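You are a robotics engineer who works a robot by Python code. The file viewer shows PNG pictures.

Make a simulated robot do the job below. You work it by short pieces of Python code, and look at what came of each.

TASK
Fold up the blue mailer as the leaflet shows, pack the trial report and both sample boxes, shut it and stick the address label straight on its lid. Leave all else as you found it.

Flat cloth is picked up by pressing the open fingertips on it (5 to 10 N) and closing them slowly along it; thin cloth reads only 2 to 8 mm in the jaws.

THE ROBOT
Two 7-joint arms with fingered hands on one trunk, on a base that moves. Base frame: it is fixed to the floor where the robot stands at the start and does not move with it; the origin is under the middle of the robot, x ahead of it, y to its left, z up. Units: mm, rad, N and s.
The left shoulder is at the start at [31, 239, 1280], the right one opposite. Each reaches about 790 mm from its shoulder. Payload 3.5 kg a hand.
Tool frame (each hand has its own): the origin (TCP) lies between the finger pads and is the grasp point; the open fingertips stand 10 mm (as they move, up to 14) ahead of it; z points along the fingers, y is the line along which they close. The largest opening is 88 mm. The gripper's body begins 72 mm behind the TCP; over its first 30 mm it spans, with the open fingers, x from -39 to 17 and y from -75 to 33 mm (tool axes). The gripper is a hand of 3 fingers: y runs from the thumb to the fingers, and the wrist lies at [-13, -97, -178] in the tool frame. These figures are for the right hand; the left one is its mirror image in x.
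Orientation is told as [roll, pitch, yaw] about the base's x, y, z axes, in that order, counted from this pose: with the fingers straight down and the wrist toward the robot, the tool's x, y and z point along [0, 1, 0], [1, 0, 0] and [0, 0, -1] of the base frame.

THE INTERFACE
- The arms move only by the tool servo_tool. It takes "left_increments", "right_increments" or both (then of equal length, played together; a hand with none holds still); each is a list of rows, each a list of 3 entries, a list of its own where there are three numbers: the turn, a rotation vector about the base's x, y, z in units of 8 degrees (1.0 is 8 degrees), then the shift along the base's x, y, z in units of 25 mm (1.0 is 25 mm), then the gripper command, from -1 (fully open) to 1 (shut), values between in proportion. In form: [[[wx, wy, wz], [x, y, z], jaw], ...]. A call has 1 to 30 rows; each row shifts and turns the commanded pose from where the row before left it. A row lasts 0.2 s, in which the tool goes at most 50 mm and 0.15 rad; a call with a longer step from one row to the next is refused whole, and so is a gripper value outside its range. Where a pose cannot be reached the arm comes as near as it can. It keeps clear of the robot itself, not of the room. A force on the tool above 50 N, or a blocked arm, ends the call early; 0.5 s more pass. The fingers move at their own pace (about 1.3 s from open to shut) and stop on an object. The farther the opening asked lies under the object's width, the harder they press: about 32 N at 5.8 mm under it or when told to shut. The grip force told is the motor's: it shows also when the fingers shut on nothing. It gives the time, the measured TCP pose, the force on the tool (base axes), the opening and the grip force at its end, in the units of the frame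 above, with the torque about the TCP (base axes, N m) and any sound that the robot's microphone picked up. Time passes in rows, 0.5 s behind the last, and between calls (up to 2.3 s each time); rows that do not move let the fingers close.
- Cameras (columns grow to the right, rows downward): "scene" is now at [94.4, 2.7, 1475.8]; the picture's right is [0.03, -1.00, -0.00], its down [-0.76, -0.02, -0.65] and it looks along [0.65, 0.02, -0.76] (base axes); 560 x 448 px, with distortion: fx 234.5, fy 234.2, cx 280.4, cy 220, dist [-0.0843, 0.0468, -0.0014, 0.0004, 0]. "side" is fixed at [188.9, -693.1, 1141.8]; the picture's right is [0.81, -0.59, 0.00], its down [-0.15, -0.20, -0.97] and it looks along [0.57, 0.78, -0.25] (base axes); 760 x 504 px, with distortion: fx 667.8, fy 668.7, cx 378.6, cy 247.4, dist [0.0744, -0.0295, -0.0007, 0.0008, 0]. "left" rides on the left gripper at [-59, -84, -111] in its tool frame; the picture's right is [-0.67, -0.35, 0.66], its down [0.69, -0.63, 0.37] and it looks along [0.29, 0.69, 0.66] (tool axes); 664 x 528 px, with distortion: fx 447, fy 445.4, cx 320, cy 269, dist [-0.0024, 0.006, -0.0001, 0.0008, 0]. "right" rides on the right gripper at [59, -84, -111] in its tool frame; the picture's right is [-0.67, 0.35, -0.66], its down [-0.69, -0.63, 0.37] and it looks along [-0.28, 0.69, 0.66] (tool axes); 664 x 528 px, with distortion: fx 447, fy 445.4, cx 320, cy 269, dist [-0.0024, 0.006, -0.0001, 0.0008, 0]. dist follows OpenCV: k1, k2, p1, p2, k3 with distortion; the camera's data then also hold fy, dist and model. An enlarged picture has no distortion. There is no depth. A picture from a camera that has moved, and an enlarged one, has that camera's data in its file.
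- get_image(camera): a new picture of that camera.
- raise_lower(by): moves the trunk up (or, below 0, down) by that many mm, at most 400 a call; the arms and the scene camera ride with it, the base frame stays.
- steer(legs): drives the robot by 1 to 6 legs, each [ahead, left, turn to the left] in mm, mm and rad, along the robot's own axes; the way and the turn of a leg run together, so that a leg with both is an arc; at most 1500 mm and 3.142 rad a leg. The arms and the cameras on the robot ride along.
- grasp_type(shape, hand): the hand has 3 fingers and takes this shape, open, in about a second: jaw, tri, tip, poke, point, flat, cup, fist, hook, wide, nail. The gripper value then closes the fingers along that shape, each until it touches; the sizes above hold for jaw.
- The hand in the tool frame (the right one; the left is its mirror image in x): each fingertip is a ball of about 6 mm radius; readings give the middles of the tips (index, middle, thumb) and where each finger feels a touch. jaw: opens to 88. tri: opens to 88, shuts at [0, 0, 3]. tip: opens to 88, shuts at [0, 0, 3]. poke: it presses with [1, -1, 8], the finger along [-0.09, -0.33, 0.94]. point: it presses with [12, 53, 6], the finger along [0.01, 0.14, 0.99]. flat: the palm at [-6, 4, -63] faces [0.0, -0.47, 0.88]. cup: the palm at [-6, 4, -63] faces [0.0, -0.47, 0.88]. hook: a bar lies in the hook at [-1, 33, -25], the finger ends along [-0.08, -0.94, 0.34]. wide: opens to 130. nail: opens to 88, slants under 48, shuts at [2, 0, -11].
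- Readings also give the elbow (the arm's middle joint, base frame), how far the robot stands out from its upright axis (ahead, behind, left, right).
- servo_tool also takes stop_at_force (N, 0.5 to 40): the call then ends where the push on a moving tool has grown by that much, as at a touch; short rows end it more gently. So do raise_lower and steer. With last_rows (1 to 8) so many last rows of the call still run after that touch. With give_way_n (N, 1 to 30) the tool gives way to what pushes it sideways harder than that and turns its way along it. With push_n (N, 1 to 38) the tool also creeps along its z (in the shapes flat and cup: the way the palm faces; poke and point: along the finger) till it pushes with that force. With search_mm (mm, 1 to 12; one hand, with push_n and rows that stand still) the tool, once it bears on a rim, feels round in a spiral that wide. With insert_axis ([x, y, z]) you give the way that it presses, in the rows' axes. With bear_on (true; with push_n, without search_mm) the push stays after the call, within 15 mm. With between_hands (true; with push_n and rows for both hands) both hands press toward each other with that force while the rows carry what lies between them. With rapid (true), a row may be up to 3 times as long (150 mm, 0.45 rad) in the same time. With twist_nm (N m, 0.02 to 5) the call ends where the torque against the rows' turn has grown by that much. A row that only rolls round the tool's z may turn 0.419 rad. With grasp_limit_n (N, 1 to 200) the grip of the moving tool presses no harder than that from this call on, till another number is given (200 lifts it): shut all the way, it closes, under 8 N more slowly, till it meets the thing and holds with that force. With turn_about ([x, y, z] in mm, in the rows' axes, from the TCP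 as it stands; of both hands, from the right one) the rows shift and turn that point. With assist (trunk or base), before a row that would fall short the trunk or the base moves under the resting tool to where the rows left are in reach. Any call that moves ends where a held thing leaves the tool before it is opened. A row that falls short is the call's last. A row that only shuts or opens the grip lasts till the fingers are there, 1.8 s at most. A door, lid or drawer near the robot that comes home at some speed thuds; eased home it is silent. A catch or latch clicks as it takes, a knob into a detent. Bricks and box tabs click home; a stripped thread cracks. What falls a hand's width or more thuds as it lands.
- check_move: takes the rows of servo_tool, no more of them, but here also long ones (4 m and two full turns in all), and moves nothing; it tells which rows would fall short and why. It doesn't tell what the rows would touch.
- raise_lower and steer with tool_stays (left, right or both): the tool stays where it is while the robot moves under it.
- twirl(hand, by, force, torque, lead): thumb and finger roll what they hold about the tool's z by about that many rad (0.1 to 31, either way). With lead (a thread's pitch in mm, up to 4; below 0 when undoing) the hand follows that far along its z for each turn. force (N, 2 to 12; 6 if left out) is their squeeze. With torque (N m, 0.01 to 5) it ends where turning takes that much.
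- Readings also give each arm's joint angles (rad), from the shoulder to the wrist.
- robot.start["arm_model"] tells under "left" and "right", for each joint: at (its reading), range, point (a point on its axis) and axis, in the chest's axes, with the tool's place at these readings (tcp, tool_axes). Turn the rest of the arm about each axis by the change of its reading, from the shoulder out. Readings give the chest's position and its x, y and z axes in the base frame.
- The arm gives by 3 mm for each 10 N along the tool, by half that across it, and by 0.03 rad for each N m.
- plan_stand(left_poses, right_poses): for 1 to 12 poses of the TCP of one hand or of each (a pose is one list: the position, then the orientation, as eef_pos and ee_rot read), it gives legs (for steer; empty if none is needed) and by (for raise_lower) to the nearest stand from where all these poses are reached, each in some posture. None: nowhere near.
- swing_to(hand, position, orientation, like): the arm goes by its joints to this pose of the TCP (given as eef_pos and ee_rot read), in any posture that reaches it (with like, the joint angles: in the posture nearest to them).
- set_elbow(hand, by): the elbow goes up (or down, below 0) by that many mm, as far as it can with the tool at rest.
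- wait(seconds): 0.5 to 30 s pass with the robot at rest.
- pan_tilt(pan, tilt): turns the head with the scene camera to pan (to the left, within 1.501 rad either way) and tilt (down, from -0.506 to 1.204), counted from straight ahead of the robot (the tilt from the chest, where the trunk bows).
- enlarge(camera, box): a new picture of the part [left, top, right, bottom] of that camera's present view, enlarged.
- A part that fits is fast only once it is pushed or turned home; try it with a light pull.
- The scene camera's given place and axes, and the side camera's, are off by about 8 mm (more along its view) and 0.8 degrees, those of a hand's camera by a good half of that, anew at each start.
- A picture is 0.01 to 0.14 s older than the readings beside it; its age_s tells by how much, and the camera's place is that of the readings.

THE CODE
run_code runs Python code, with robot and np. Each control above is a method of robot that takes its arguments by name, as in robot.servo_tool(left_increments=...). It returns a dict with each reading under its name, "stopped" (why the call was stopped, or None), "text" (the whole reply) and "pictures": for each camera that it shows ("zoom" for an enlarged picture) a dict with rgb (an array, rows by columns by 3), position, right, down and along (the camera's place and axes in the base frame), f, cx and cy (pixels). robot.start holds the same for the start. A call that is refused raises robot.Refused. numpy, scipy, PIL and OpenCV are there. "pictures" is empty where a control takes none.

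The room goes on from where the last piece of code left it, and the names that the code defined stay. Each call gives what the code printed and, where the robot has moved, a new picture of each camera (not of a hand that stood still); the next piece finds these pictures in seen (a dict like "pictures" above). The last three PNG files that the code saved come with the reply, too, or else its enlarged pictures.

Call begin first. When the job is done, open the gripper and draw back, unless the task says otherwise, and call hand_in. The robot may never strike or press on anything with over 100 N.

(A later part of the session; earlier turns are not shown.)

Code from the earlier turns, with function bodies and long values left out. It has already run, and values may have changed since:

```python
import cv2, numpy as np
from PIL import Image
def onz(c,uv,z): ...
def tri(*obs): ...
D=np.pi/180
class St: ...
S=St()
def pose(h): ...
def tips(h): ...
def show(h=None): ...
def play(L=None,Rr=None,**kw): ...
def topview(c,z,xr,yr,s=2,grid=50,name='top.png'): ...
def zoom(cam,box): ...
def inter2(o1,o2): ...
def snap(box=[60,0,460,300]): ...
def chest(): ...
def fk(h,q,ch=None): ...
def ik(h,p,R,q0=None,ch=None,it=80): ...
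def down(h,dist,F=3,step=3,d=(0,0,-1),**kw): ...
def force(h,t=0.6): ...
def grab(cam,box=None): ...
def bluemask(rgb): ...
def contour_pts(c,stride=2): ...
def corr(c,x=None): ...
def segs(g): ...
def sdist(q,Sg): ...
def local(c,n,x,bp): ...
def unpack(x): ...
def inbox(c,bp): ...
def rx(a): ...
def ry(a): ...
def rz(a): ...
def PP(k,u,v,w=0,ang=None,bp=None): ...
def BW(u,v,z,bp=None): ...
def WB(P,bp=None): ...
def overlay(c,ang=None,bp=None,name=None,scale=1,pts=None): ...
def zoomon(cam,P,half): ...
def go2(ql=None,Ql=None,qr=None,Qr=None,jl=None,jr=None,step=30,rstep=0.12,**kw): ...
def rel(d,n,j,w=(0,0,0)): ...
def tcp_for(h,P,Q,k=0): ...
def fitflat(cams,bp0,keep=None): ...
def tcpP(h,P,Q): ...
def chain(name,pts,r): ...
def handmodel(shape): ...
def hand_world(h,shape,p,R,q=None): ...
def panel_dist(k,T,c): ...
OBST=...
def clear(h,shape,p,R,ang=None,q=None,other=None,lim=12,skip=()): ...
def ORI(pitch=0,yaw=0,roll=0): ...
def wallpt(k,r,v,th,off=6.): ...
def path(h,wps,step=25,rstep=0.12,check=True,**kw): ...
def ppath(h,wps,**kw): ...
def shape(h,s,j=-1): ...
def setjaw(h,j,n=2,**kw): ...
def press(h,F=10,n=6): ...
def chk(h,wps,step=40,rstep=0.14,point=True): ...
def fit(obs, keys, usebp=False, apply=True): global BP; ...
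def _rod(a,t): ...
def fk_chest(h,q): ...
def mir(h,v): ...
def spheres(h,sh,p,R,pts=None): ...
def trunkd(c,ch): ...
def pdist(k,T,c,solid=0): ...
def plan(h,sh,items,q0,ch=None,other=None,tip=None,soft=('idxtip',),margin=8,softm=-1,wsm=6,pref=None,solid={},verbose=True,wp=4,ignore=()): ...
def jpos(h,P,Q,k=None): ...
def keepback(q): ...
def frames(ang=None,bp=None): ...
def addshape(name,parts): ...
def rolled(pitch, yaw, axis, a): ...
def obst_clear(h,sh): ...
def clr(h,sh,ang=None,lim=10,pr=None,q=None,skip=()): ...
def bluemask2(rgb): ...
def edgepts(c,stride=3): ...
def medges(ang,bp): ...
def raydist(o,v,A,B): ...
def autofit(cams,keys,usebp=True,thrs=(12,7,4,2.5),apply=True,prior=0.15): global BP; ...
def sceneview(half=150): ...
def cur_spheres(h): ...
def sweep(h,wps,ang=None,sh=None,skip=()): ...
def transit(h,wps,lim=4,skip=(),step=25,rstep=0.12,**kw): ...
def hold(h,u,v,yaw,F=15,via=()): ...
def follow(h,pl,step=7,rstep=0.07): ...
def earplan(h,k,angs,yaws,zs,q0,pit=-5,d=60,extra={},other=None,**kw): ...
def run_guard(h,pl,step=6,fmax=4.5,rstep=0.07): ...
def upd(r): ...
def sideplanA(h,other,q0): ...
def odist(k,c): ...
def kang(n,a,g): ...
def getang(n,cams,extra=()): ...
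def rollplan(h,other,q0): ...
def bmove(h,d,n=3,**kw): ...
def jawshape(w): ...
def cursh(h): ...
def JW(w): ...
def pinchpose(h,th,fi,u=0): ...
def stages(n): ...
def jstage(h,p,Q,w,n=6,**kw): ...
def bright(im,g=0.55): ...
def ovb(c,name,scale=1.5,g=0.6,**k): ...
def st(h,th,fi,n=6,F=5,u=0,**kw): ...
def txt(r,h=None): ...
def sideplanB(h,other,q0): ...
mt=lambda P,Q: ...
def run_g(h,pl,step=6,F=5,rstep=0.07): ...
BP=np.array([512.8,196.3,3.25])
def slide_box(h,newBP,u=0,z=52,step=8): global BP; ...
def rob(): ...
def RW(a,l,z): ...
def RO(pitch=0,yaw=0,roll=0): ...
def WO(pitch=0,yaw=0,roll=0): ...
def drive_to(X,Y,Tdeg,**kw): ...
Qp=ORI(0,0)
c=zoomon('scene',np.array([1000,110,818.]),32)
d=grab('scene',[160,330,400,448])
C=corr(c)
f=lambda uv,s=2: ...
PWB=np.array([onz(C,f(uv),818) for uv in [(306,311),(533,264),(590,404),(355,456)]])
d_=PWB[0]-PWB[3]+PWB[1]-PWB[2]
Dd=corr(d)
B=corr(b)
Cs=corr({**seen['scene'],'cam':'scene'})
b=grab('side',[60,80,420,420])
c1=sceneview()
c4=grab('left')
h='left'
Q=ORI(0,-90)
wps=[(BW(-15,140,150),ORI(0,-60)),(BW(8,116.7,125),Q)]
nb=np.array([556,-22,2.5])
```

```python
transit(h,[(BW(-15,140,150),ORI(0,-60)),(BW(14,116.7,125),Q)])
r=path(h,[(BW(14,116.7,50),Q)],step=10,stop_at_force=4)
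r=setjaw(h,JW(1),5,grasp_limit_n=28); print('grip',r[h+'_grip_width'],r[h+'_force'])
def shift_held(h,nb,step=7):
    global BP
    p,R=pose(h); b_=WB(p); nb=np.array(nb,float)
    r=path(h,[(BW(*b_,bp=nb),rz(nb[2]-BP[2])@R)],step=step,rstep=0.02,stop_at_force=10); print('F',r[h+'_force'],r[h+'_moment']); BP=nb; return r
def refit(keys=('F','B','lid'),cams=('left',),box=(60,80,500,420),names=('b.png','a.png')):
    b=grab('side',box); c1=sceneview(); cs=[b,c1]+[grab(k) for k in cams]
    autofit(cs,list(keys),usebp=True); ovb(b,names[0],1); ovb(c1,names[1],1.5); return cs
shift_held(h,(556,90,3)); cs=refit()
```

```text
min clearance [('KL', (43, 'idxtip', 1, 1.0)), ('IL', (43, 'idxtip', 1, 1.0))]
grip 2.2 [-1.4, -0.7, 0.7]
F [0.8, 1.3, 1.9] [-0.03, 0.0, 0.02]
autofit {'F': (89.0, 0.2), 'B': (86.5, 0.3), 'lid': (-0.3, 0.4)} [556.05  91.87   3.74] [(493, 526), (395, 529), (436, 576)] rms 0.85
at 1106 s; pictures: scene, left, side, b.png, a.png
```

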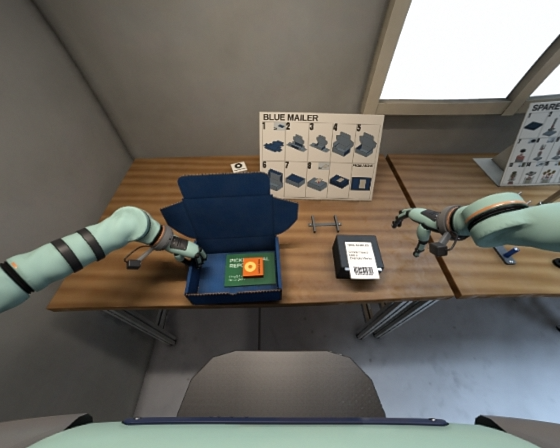

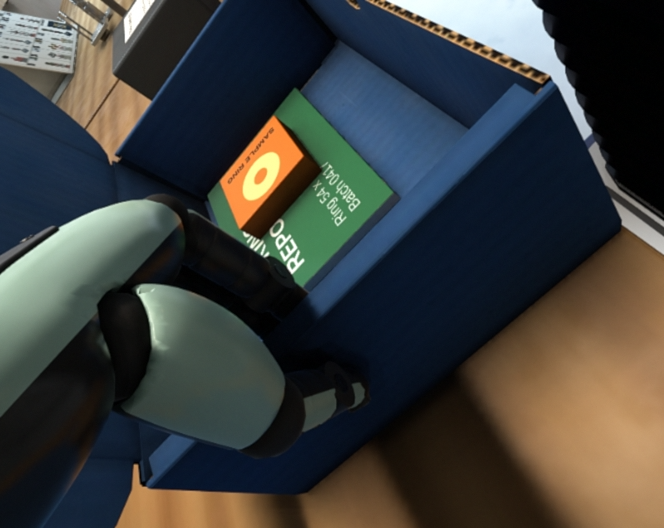

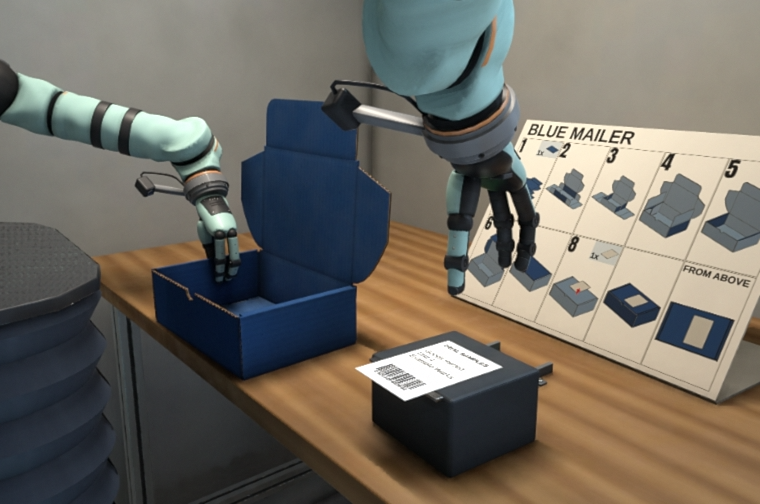

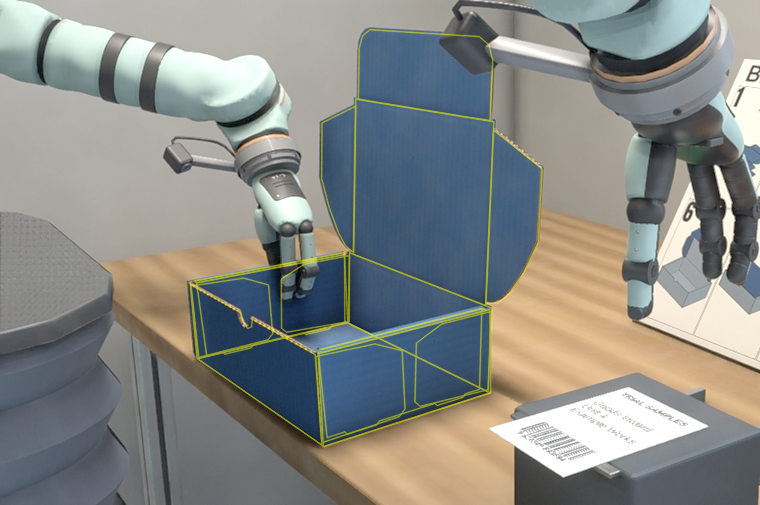

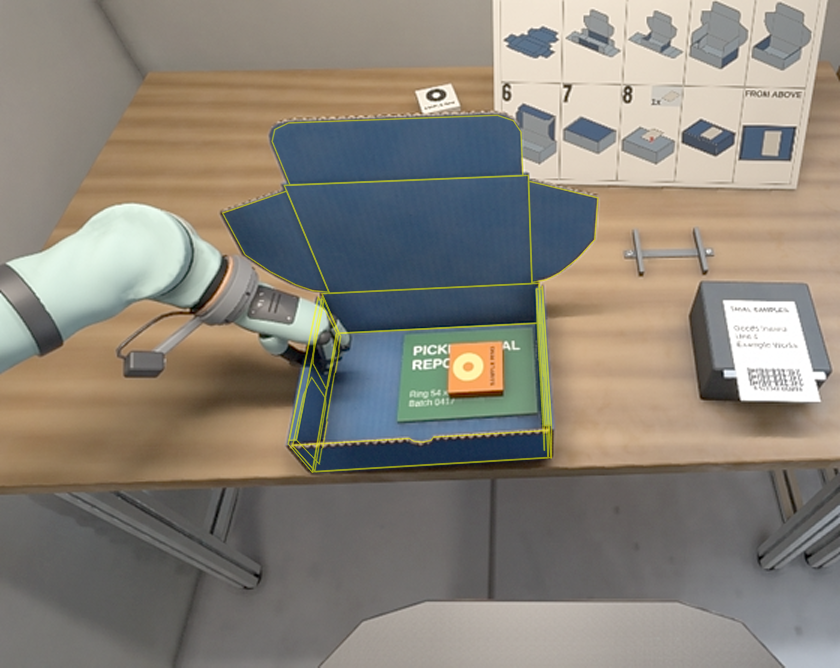

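```python
shift_held(h,(559,-20,2.3))
setjaw(h,JW(36),3,grasp_limit_n=200); p,R=pose(h); path(h,[(p+[0,0,75],R)],step=15)
transit(h,[(np.array([560,300,960.]),WO(0,-60))])
cs=refit(); show(); print(S.last['left_elbow'],S.last['right_elbow'])
```

```text
F [-0.1, 1.6, 0.1] [-0.05, 0.03, 0.03]
min clearance [('SL', (42, 'midtip', 0, 0.11)), ('KL', (42, 'midtip', 0, 0.11))]
autofit {'F': (89.8, 0.3), 'B': (85.6, 0.3), 'lid': (0.8, 0.4)} [558.97 -20.2    3.03] [(573, 657), (449, 566), (298, 343)] rms 0.82
left pos [561.7, 302.3, 960.0] rot [  0.3   0.1 -59.9] F [0.8, -0.3, 0.7] w 36.1 ff 0.0 jaw
right pos [560.3, -329.0, 989.2] rot [ 0.   0.2 14.8] F [-0.3, 0.1, 0.9] w 72.2 ff 0.1 jaw
[267.3, 497.5, 1220.3] [295.2, -554.4, 1303.7]
at 1116 s; pictures: scene, left, side, b.png, a.png
```

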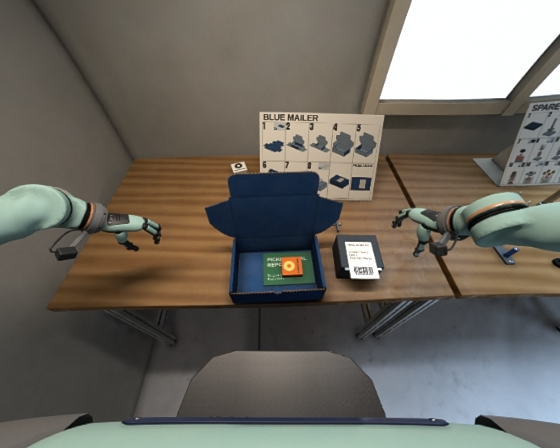

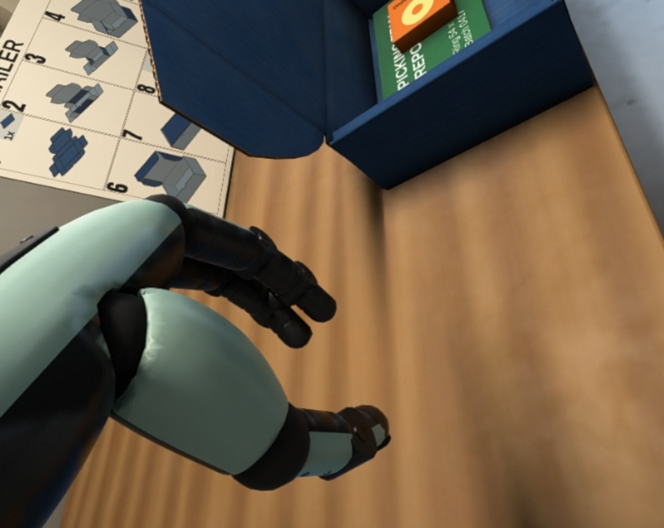

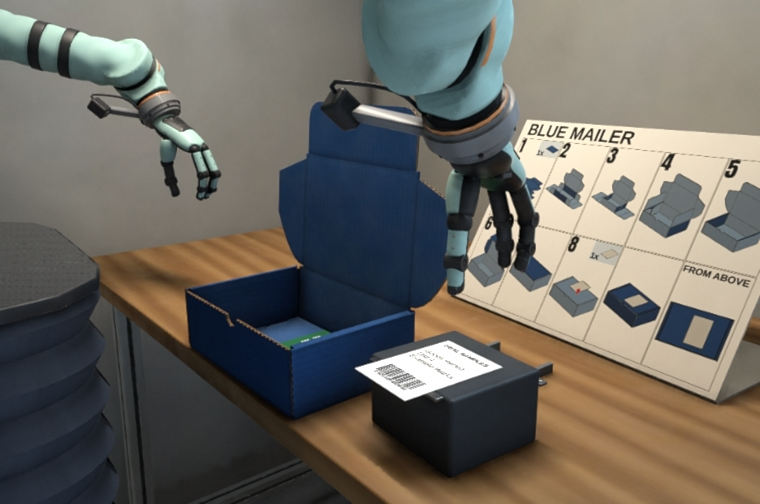

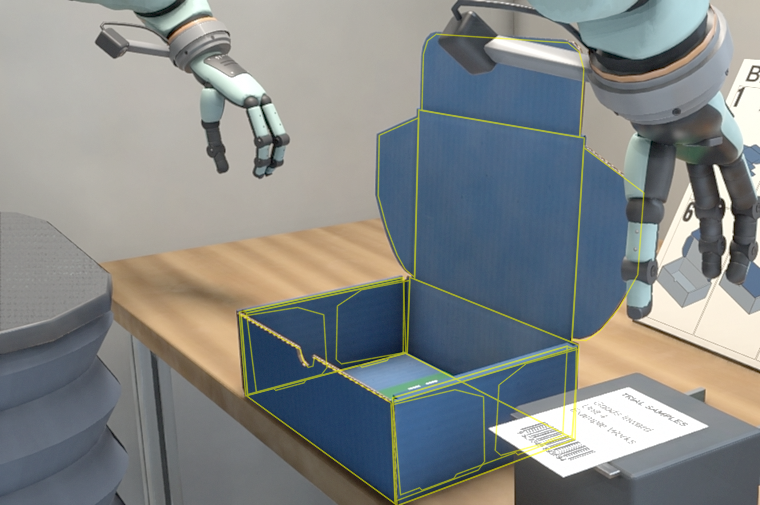

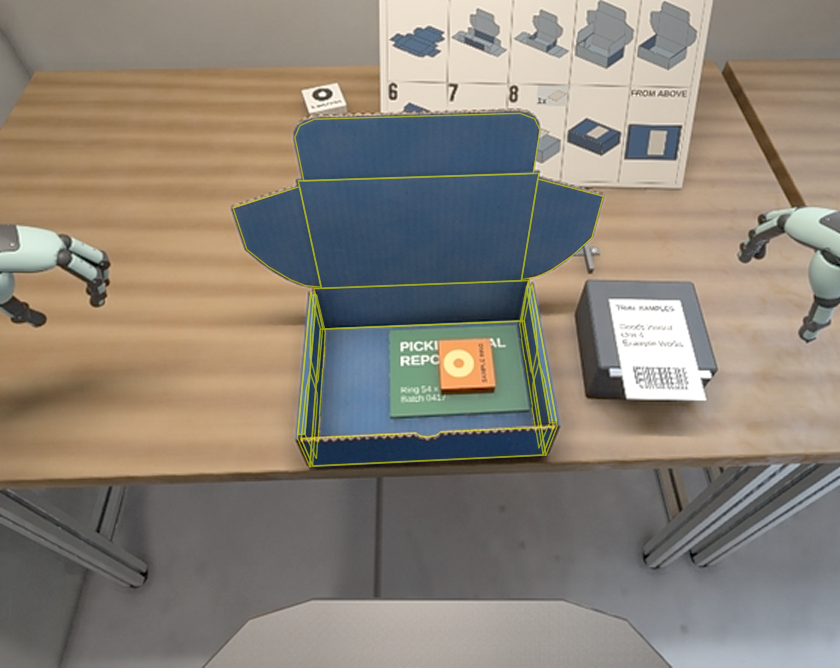

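```python
def chest_at(X,Y,Tdeg,dz=0):
    c0=chest(); x,y,t=rob(); Rr=rz(Tdeg-t/D)
    return (Rr@(np.array(c0[0])-[x,y,0])+[X,Y,dz], Rr@c0[1])
def QW(lean,yaw=-70.5): return _rod(WO(0,yaw)[:,1],lean*D)@WO(0,yaw)
PW=np.array([1035.4,144,812.5])
for lean in (12,20):
  Q=QW(lean); print('z axis',np.round(Q[:,2],2),'wrist',np.round(PW+Q@np.array([13,-97,-178])))
  for stand in [(225,150,-60,0),(225,150,-45,-60),(225,130,-60,-60),(210,150,-70,-60)]:
    ch=chest_at(*stand); q,e,pts=ik('left',PW,Q,np.array([0.8,1.3,-1.0,0.8,0.5,-0.8,0.]),ch,it=200)
    print(lean,stand,round(e,3),np.round(q,2),'sh',np.round(pts[1]),'el',np.round(pts[3]),'d',round(np.linalg.norm(pts[5]-pts[1])))
```

```text
z axis [ 0.2   0.07 -0.98] wrist [980. 227. 989.]
12 (225, 150, -60, 0) 0.001 [ 0.48  1.05 -0.5   0.35  2.35 -0.84 -1.28] sh [ 450.  241. 1245.] el [ 722.  257. 1113.] d 588
12 (225, 150, -45, -60) 0.017 [ 0.95  0.86 -0.81  0.19  2.26 -0.94 -1.17] sh [ 423.  290. 1190.] el [ 706.  257. 1088.] d 590
12 (225, 130, -60, -60) 0.001 [ 0.29  1.31 -0.58  0.77  2.41 -0.74 -1.06] sh [ 449.  225. 1184.] el [ 728.  308. 1102.] d 565
12 (210, 150, -70, -60) 0.0 [-0.02  1.36 -0.37  0.73  2.58 -0.75 -1.17] sh [ 445.  210. 1183.] el [ 726.  292. 1108.] d 569
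z axis [ 0.32  0.11 -0.94] wrist [957. 219. 984.]
20 (225, 150, -60, 0) 0.001 [ 0.32  1.15 -0.57  0.7   2.19 -0.52 -1.17] sh [ 449.  244. 1244.] el [ 718.  304. 1119.] d 571
20 (225, 150, -45, -60) 0.0 [ 0.78  0.98 -0.75  0.61  1.93 -0.71 -0.96] sh [ 422.  292. 1188.] el [ 702.  314. 1077.] d 577
20 (225, 130, -60, -60) 0.002 [ 0.21  1.39 -0.64  0.97  2.25 -0.47 -1.02] sh [ 448.  226. 1183.] el [ 726.  327. 1117.] d 546
20 (210, 150, -70, -60) 0.001 [ 0.56  1.6  -1.7   0.96  0.64  0.45  0.76] sh [ 448.  200. 1186.] el [ 746.  252. 1176.] d 548
at 1116 s; pictures: none, as the robot has not moved
```

```python
transit('right',[(RW(380,-240,1010),RO(0,10))])
transit('left',[(np.array([700,270,960.]),WO(0,-60))]); print(S.last['left_elbow'])
drive_to(157,-34,-30,tool_stays='left'); print(S.last['left_elbow'],S.last['left_eef_pos'],S.last['left_joint angles'])
drive_to(185,70,-30,tool_stays='left'); print(S.last['left_elbow'],S.last['left_eef_pos'],S.last['left_joint angles'])
transit('left',[(np.array([820,260,950.]),WO(0,-65))]); print(S.last['left_elbow']); show()
```

```text
min clearance []
min clearance [('DL', (87, 'palm', 0, 0.75))]
[378.1, 431.9, 1164.3]
  !! cut short: leg 1
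robot [159.2  -33.6   -0.42] None
[422.0, 434.3, 1283.0] [697.2, 268.6, 959.3] [-0.124, 1.763, -0.36, 1.688, 2.588, -0.667, -0.934]
robot [184.2   70.6   -0.53] None
[496.5, 496.9, 1329.0] [697.8, 266.9, 959.2] [-0.031, 1.937, -0.581, 2.037, 2.3, -0.246, -0.661]
min clearance [('DL', (97, 'palm', 0, 0.09))]
[541.9, 479.3, 1209.5]
left pos [820.9, 259.1, 950.0] rot [ -0.1  -0.2 -64.9] F [0.6, -0.4, 0.6] w 36.1 ff 0.0 jaw
right pos [389.8, -329.1, 1009.8] rot [  0.    0.2 -19.8] F [0.4, -0.2, 0.0] w 72.2 ff 0.0 jaw
at 1128 s; pictures: scene, right, left, side
```

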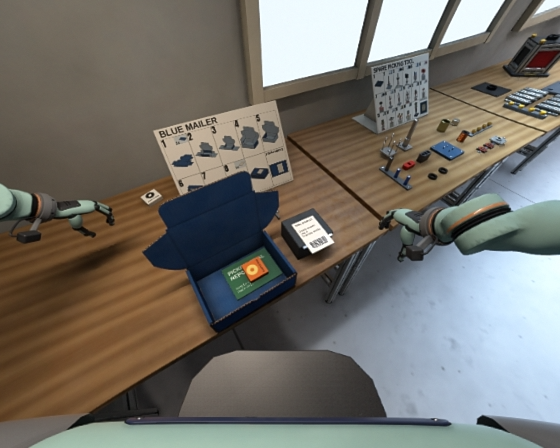

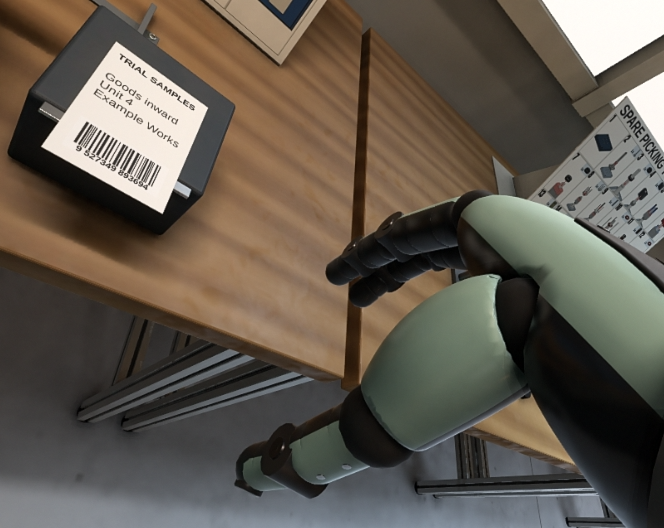

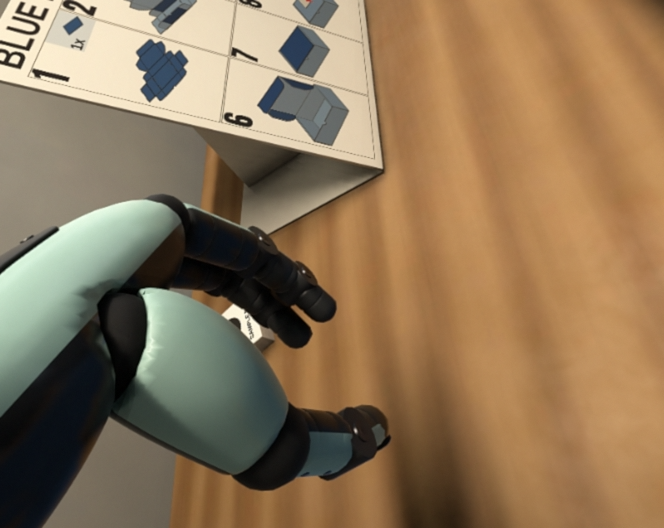

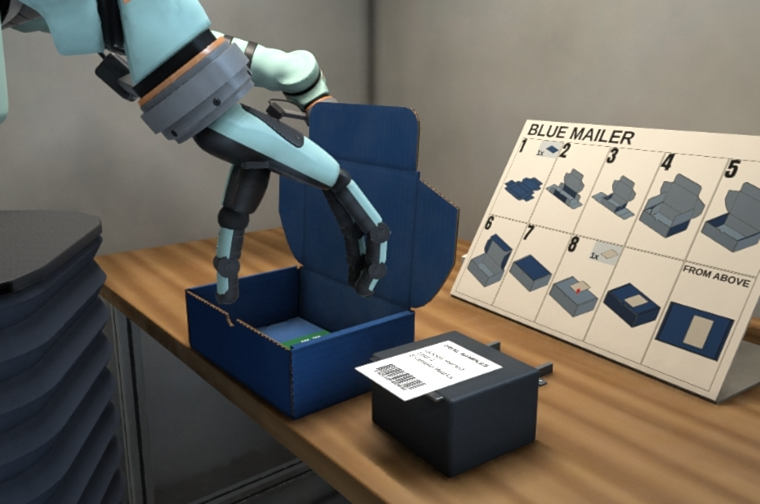

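```python
for st_ in [(184,70,-46),(184,70,-60),(220,130,-60)]:
    r=drive_to(*st_,tool_stays='left'); print(S.last['left_elbow'],S.last['left_eef_pos'],S.last['left_joint angles'],[l for l in r['text'].split('\n') if 'short' in l or 'bump' in l])
upd(robot.pan_tilt(pan=0.95,tilt=0.75))
Q=QW(14); print(chk('left',[(PW+[-30,10,70],Q),(PW+[0,0,40],Q),(PW,Q)],point=False))
```

```text
robot [187.4  71.4  -0.8] None
[575.8, 441.4, 1296.6] [820.5, 256.6, 949.5] [-0.927, 1.735, 0.286, 1.557, 2.813, -0.597, -1.1] []
robot [181.4   70.5   -1.05] None
[545.6, 438.5, 1247.0] [821.7, 254.4, 949.3] [-1.173, 1.21, 0.696, 1.599, 2.445, -0.829, -0.86] []
robot [219.1  129.2   -1.05] None
[577.2, 502.7, 1240.6] [820.8, 254.1, 952.4] [-1.18, 1.175, 0.726, 1.871, 2.101, -0.716, -0.52] []
every row is in reach
at 1138 s; pictures: scene, right, left, side
```

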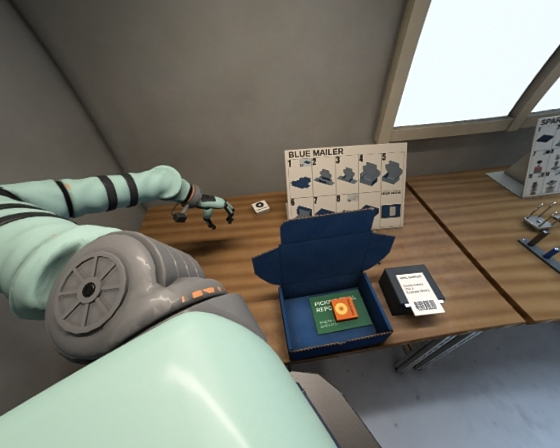

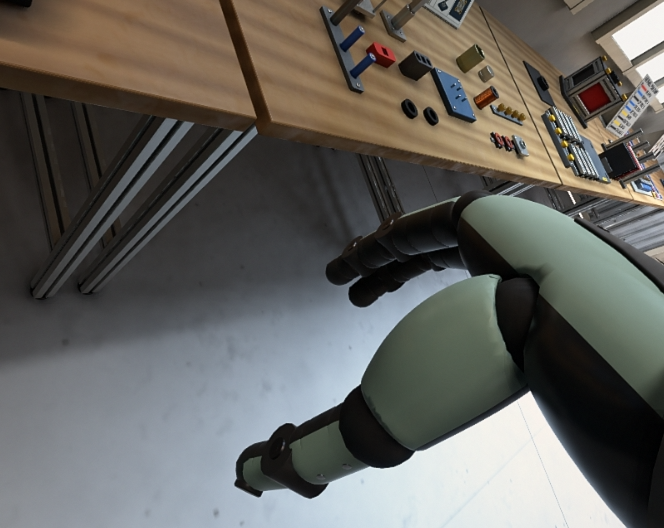

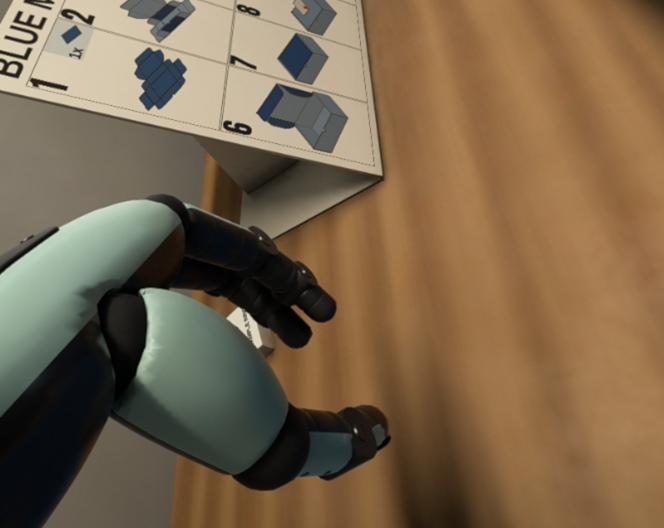

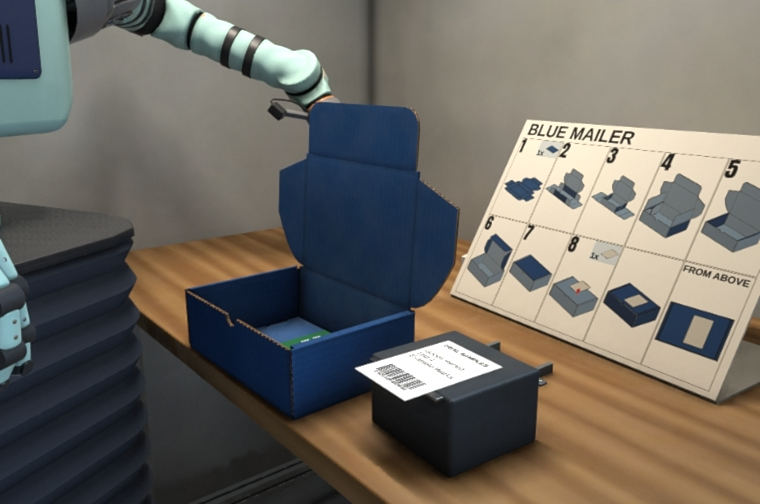

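```python
r=upd(robot.raise_lower(by=-60,tool_stays='left')); print(r['chest position'],r['left_eef_pos'],r['left_elbow'])
OBST['table']=([463,-450,760],[1140,620,800])
setjaw('left',-1,2)
Q=QW(12)
transit('left',[(PW+[-60,40,90],Q),(PW+[0,0,45],Q)]); print(S.last['left_elbow'],S.last['left_joint angles'])
a=grab('left'); c=zoomon('scene',PW,30); T_=tips('left')
overlay(a,name='a.png',pts=np.vstack([PWB,T_])); overlay(c,name='c.png',pts=np.vstack([PWB,T_]),scale=1.5)
```

```text
[223.7, 123.5, 1171.3] [820.8, 253.5, 952.0] [553.2, 501.1, 1175.4]
min clearance [('leaflet', (43, 'idxtip', 1, 1.0)), ('table', (48, 'idxtip', 1, 1.0))]
[710.7, 330.2, 1065.6] [0.035, 1.225, 0.234, 1.019, 1.874, -1.089, -0.679]
at 1145 s; pictures: scene, right, left, side, a.png, c.png
```

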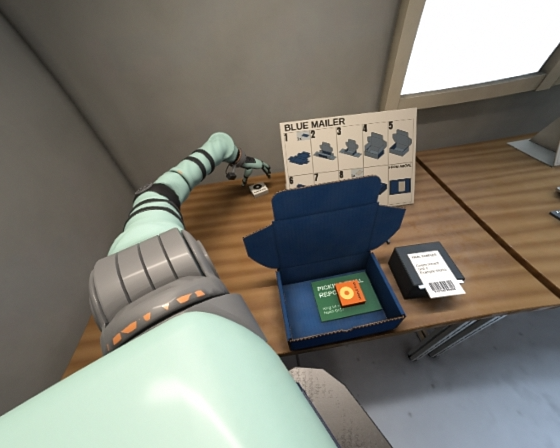

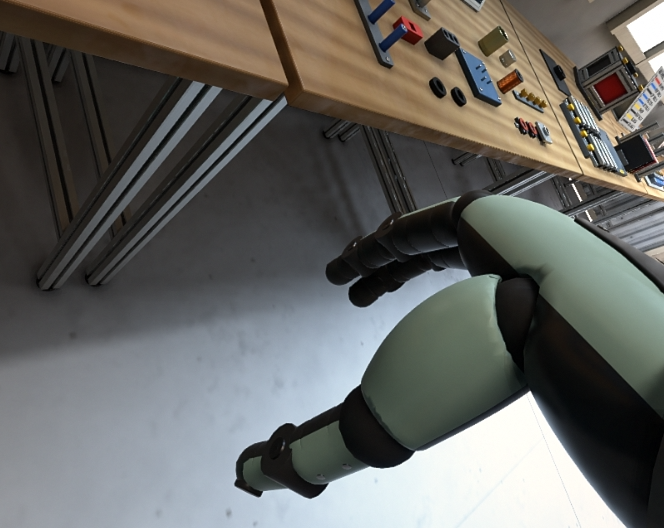

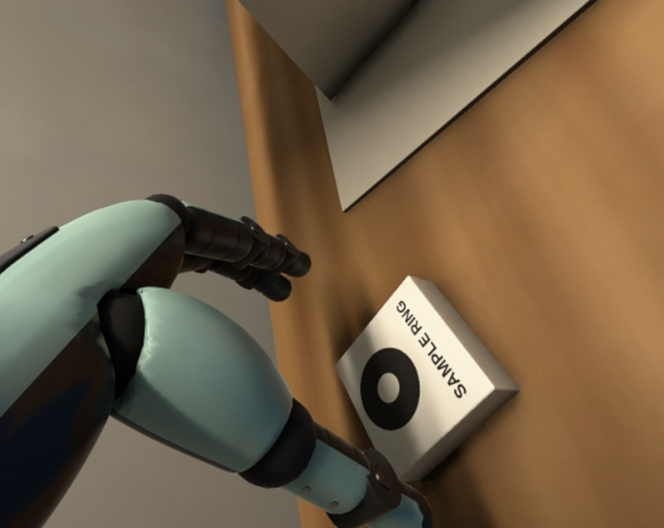

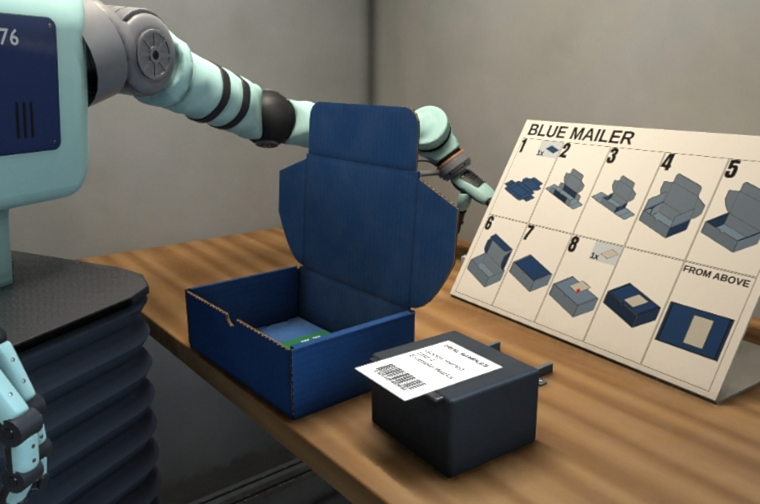

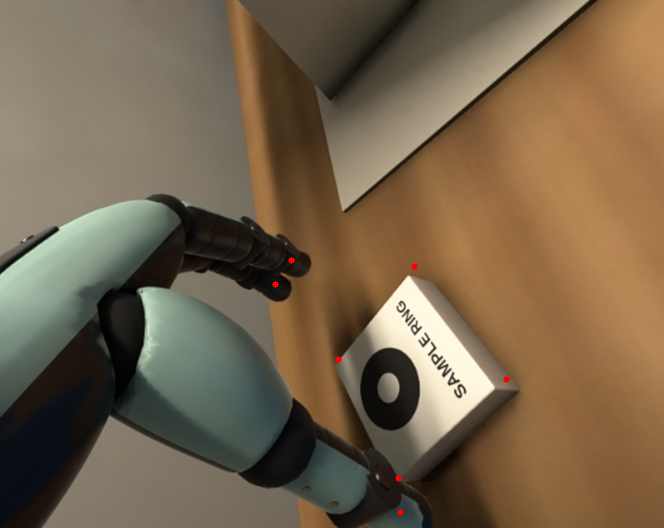

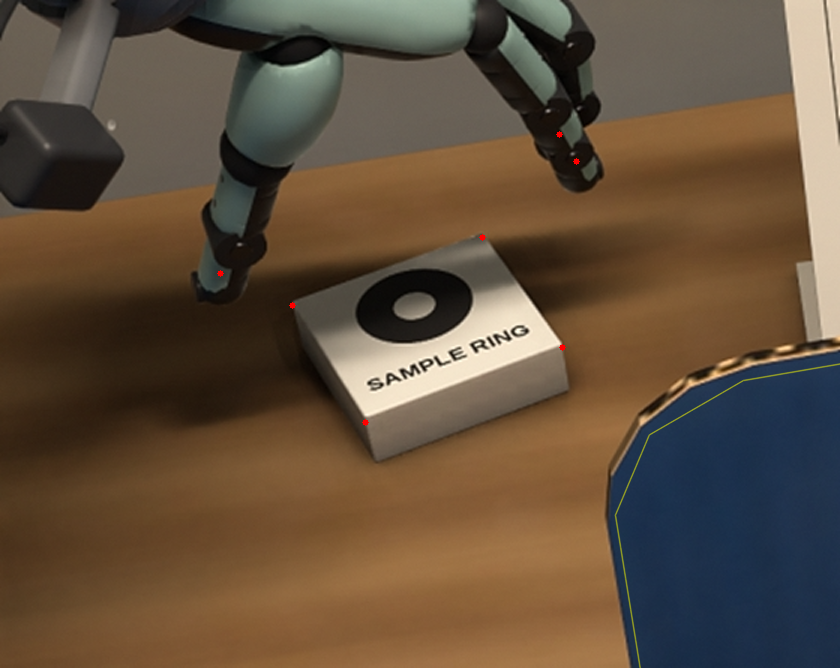

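```python
A=corr(a)
for z in (818,821,824):
    X=np.array([onz(A,uv,z) for uv in [(409,277),(337,363),(496,390)]]); print(z,np.round(np.linalg.norm(X[1:]-X[0],axis=1),1),np.round((X[1]+X[2])/2,1))
X=np.array([onz(A,uv,821) for uv in [(409,277),(337,363),(496,390)]]); ctr=(X[1]+X[2])/2
tgt=np.array([ctr[0]-1,ctr[1],816.])
r=path('left',[(tgt+[0,0,15],Q)],step=8); r=path('left',[(tgt,Q)],step=3,stop_at_force=3); print(r['left_eef_pos'],r['left_force'],r.get('left_touch'))
a=grab('left'); c=zoomon('scene',PW,30); T_=tips('left')
overlay(c,name='c.png',pts=np.vstack([PWB,T_]),scale=1.5)
```

```text
818 [54.4 56.2] [1038.4  145.6  818. ]
821 [53.2 55. ] [1036.   146.6  821. ]
824 [52.  53.7] [1033.6  147.7  824. ]
[1034.5, 148.1, 816.6] [0.3, -0.4, 0.1] None
at 1148 s; pictures: scene, left, side, c.png
```

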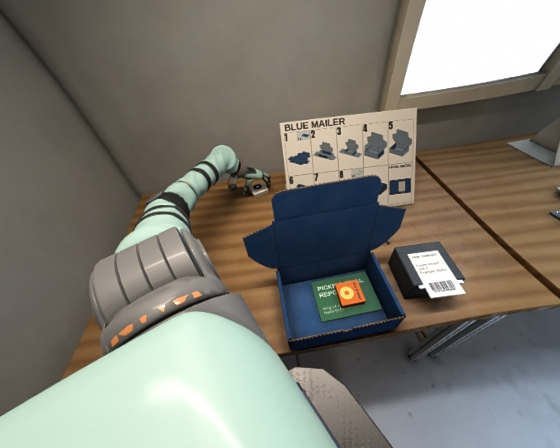

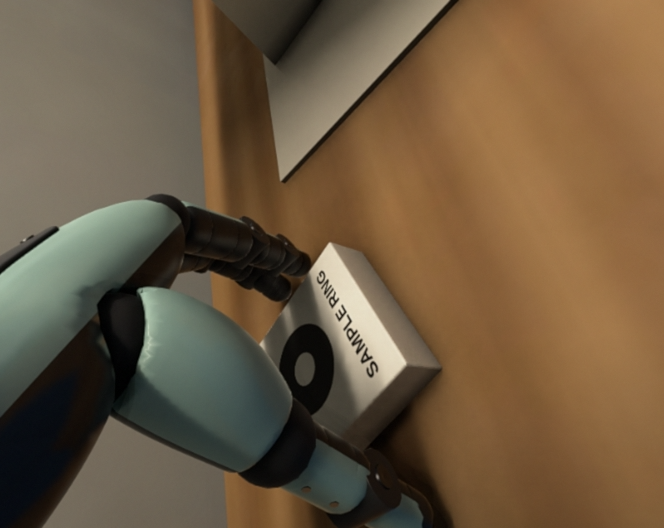

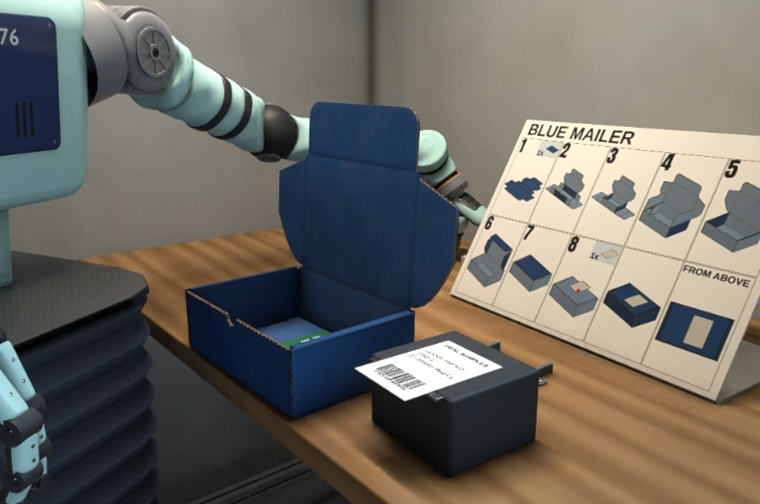

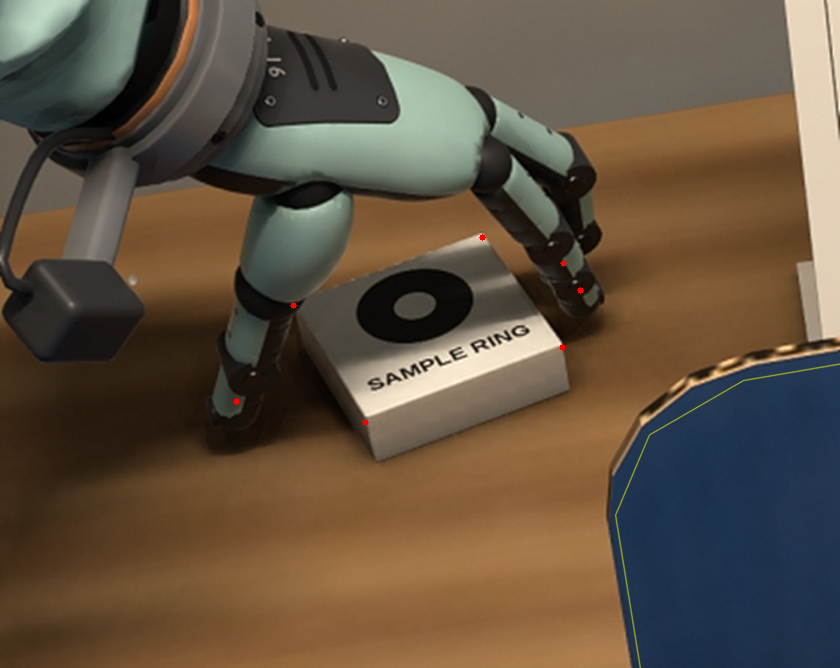

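```python
path('left',[(np.array([1040,145,816.]),Q)],step=3)
r=down('left',10,F=2.5,step=1.5); print(r['left_eef_pos'],r['left_force'],r.get('left_touch'))
play(rel([0,0,2.0],1,-1),None)
r=play([[[0,0,0],[0,0,0],j] for j in (JW(76),JW(68),JW(62),JW(56),JW(45),JW(45),JW(45))],None,grasp_limit_n=22); txt(r,'left')
p,R=pose('left'); r=path('left',[(p+[0,0,12],R),(p+[-15,10,50],R)],step=8); txt(r,'left')
c=zoomon('scene',PW,30); Image.fromarray(c['rgb']).save('c.png')
```

```text
STOPPED stopped in row 7 (left hand): the force on the tool changed by as much as was asked; the commanded pose now lies on the row's line, as far along as the tool got
[1041.2, 146.7, 808.6] [-0.7, -0.2, 1.6] None
['clock: 1153.3', 'left_eef_pos: [1040.9, 145.9, 811.5]', 'left_ee_rot: [0.212, -0.001, -1.235]', 'left_force: [0.4, -0.6, 0.5]', 'left_mean force: [0.13, -0.39, 0.7]', 'left_moment: [-0.11, -0.08, -0.02]', 'left_grip_width: 48.7', 'left_finger_force: 21.9', 'left_fingertips: [[-4.7, 34.5, 2.4], [8.7, 35.7, 3.0], [-0.7, -28.8, 1.5]]', 'left_touch: [[-5.1, 32.8, 4.1], [9.0, 31.7, 3.0], [-0.9, -25.8, 2.4]]', 'stops so far: 2, the hardest at 51 N']
['clock: 1155.4', 'left_eef_pos: [1026.3, 155.6, 859.7]', 'left_ee_rot: [0.213, 0.003, -1.236]', 'left_force: [0.3, 0.5, -1.6]', 'left_moment: [0.0, 0.01, 0.02]', 'left_grip_width: 48.9', 'left_finger_force: 20.5', 'left_fingertips: [[-4.7, 34.5, 2.4], [8.4, 34.9, 2.1], [0.5, -30.2, 2.4]]', 'left_touch: [[-4.9, 30.5, 3.2], [9.0, 31.0, 3.2], [-0.2, -27.3, 2.4]]', 'stops so far: 2, the hardest at 51 N']
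at 1155 s; pictures: scene, left, side, c.png
```

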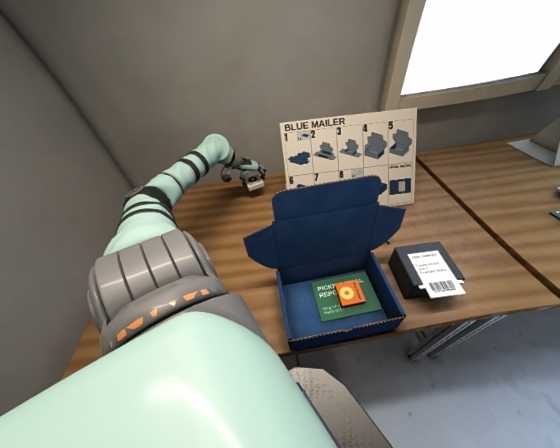

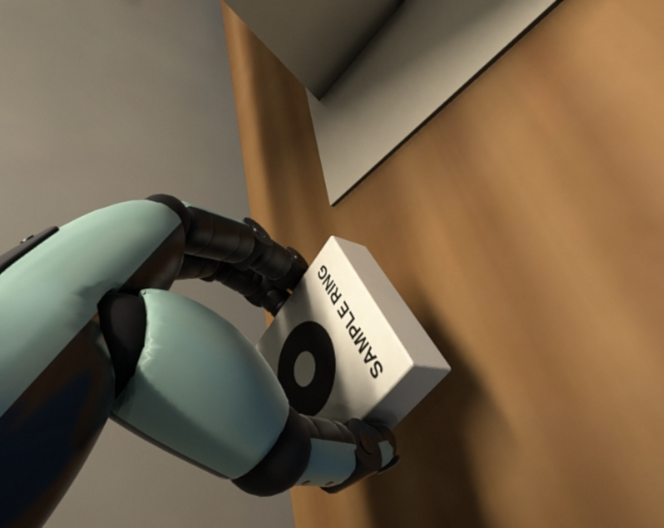

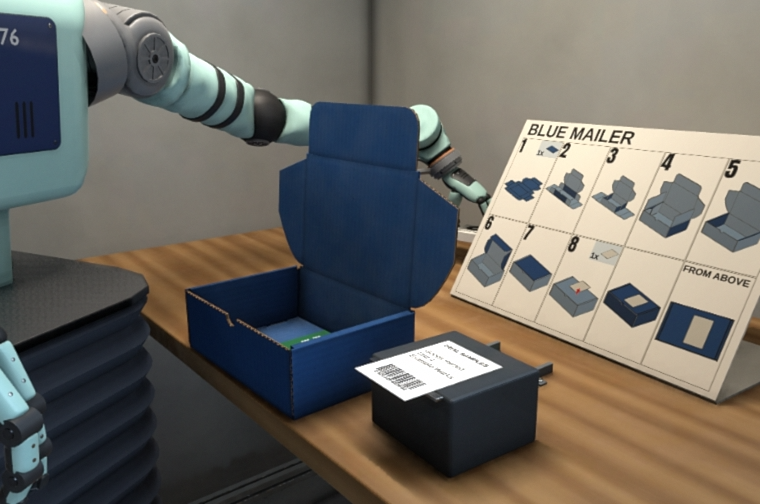

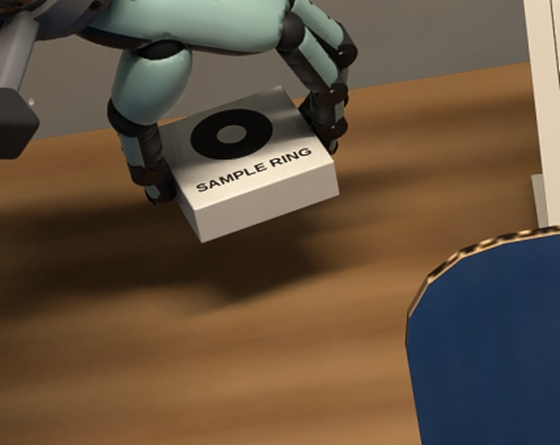

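```python
transit('left',[(np.array([850,250,880.]),QW(12,-65))],step=20)
r=upd(robot.raise_lower(by=50,tool_stays='left'))
for st_ in [(184,70,-60),(184,70,-45),(184,70,-30)]:
    r=drive_to(*st_,tool_stays='left'); print(S.last['left_elbow'],S.last['left_eef_pos'],S.last['left_grip_width'])
transit('left',[(np.array([680,280,880.]),QW(12,-45))],step=20); print(S.last['left_elbow'])
for st_ in [(150,-10,-30),(150,-10,-15),(150,-10,0)]:
    r=drive_to(*st_,tool_stays='left'); print(S.last['left_elbow'],S.last['left_eef_pos'],S.last['left_grip_width'])
upd(robot.pan_tilt(pan=0,tilt=0.85)); show()
```

```text
min clearance [('table', (51, 'idxtip', 0, 0.06)), ('leaflet', (73, 'idx', 0, 0.06))]
robot [187.3   72.4   -1.05] None
[516.6, 430.0, 1109.3] [849.2, 251.8, 879.2] 48.5
robot [184.8   64.5   -0.79] None
[524.6, 449.1, 1092.7] [850.2, 251.1, 879.8] 48.5
robot [186.    69.8   -0.53] None
[521.6, 449.3, 1064.9] [850.2, 250.5, 879.3] 48.5
min clearance [('table', (70, 'idxtip', 0, 0.53)), ('wall', (84, 'upper', 0, 1.0))]
[380.1, 525.1, 1071.2]
robot [146.3   -5.5   -0.52] None
[343.0, 466.5, 1105.4] [680.4, 281.3, 880.4] 49.0
robot [151.7  -14.7   -0.26] None
[334.7, 462.1, 1070.5] [679.8, 282.1, 880.5] 48.6
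robot [151.1  -5.4  -0. ] None
[327.0, 439.1, 1042.0] [681.0, 279.9, 881.1] 48.6
left pos [681.0, 279.9, 881.2] rot [ 11.9  -0.3 -44.5] F [-0.3, 0.2, -1.9] w 48.6 ff 21.0 jaw
right pos [525.9, -254.2, 999.9] rot [0.  0.1 9.9] F [-0.3, -0.3, 0.5] w 72.2 ff 0.0 jaw
at 1182 s; pictures: scene, right, left, side
```

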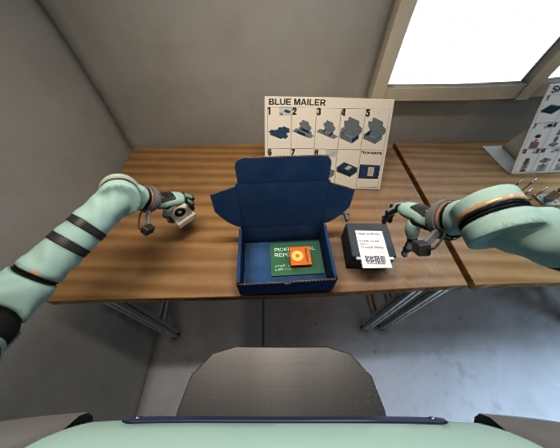

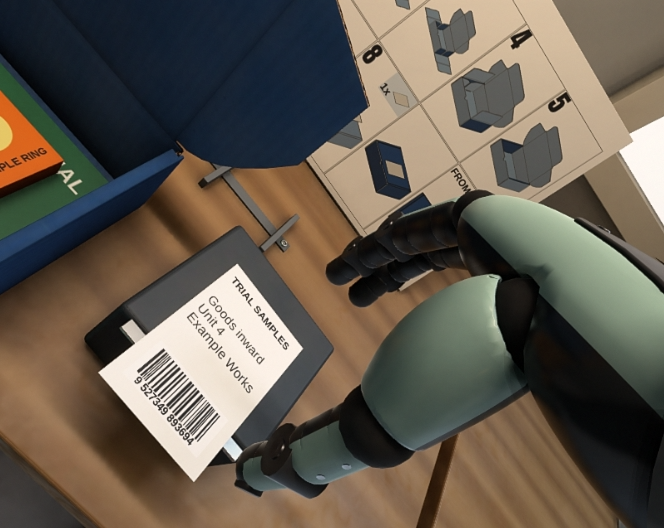

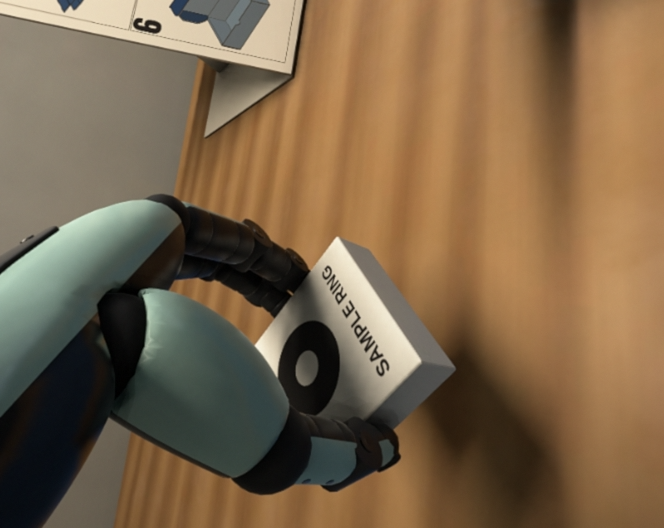

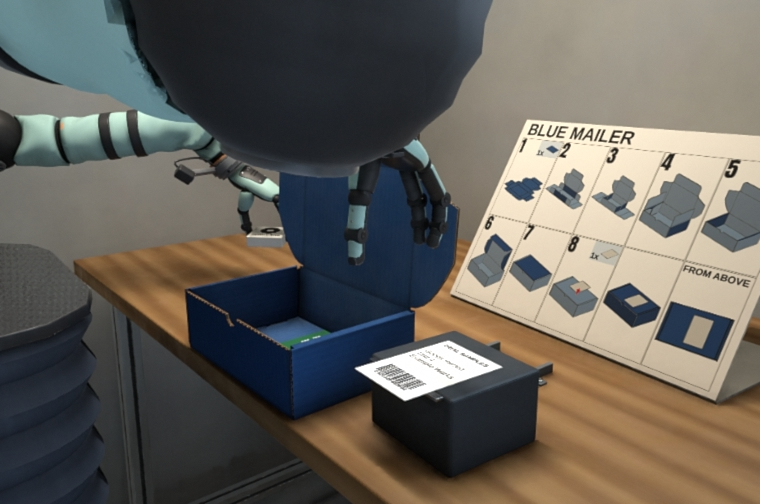

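```python
transit('right',[(np.array([540,-340,1000.]),WO(0,10))])
Qp=QW(12,BP[2])
wps=[(np.array([545,260,900.]),QW(12,-30)),(BW(-10,150,122),QW(12,-12)),(BW(12,14,118),Qp),(BW(15,14,36),Qp)]
print(chk('left',wps+[(BW(15,14,18),Qp)],point=False)); print({k:v for k,v in sweep('left',wps).items() if v[0]<40})
for w in wps[:3]:
    r=path('left',[w],step=18,rstep=0.07)
    if r.get('stopped'): raise RuntimeError
a=grab('left'); ovb(a,'a.png',1,pts=np.array([BW(15+du,14+dv,9) for du in (-28,28) for dv in (-28,28)]))
```

```text
min clearance []
every row is in reach
{'table': (26, 'idxtip', 3, 1.0), 'SL': (34, 'idxtip', 2, 0.17), 'KL': (34, 'idxtip', 2, 0.17), 'eBL': (37, 'idxtip', 2, 0.17), 'IL': (34, 'idxtip', 2, 0.17), 'B': (29, 'idx', 3, 1.0), 'lid': (30, 'idx', 3, 0.86), 'floor': (23, 'idxtip', 3, 1.0)}
at 1190 s; pictures: scene, right, left, side, a.png
```

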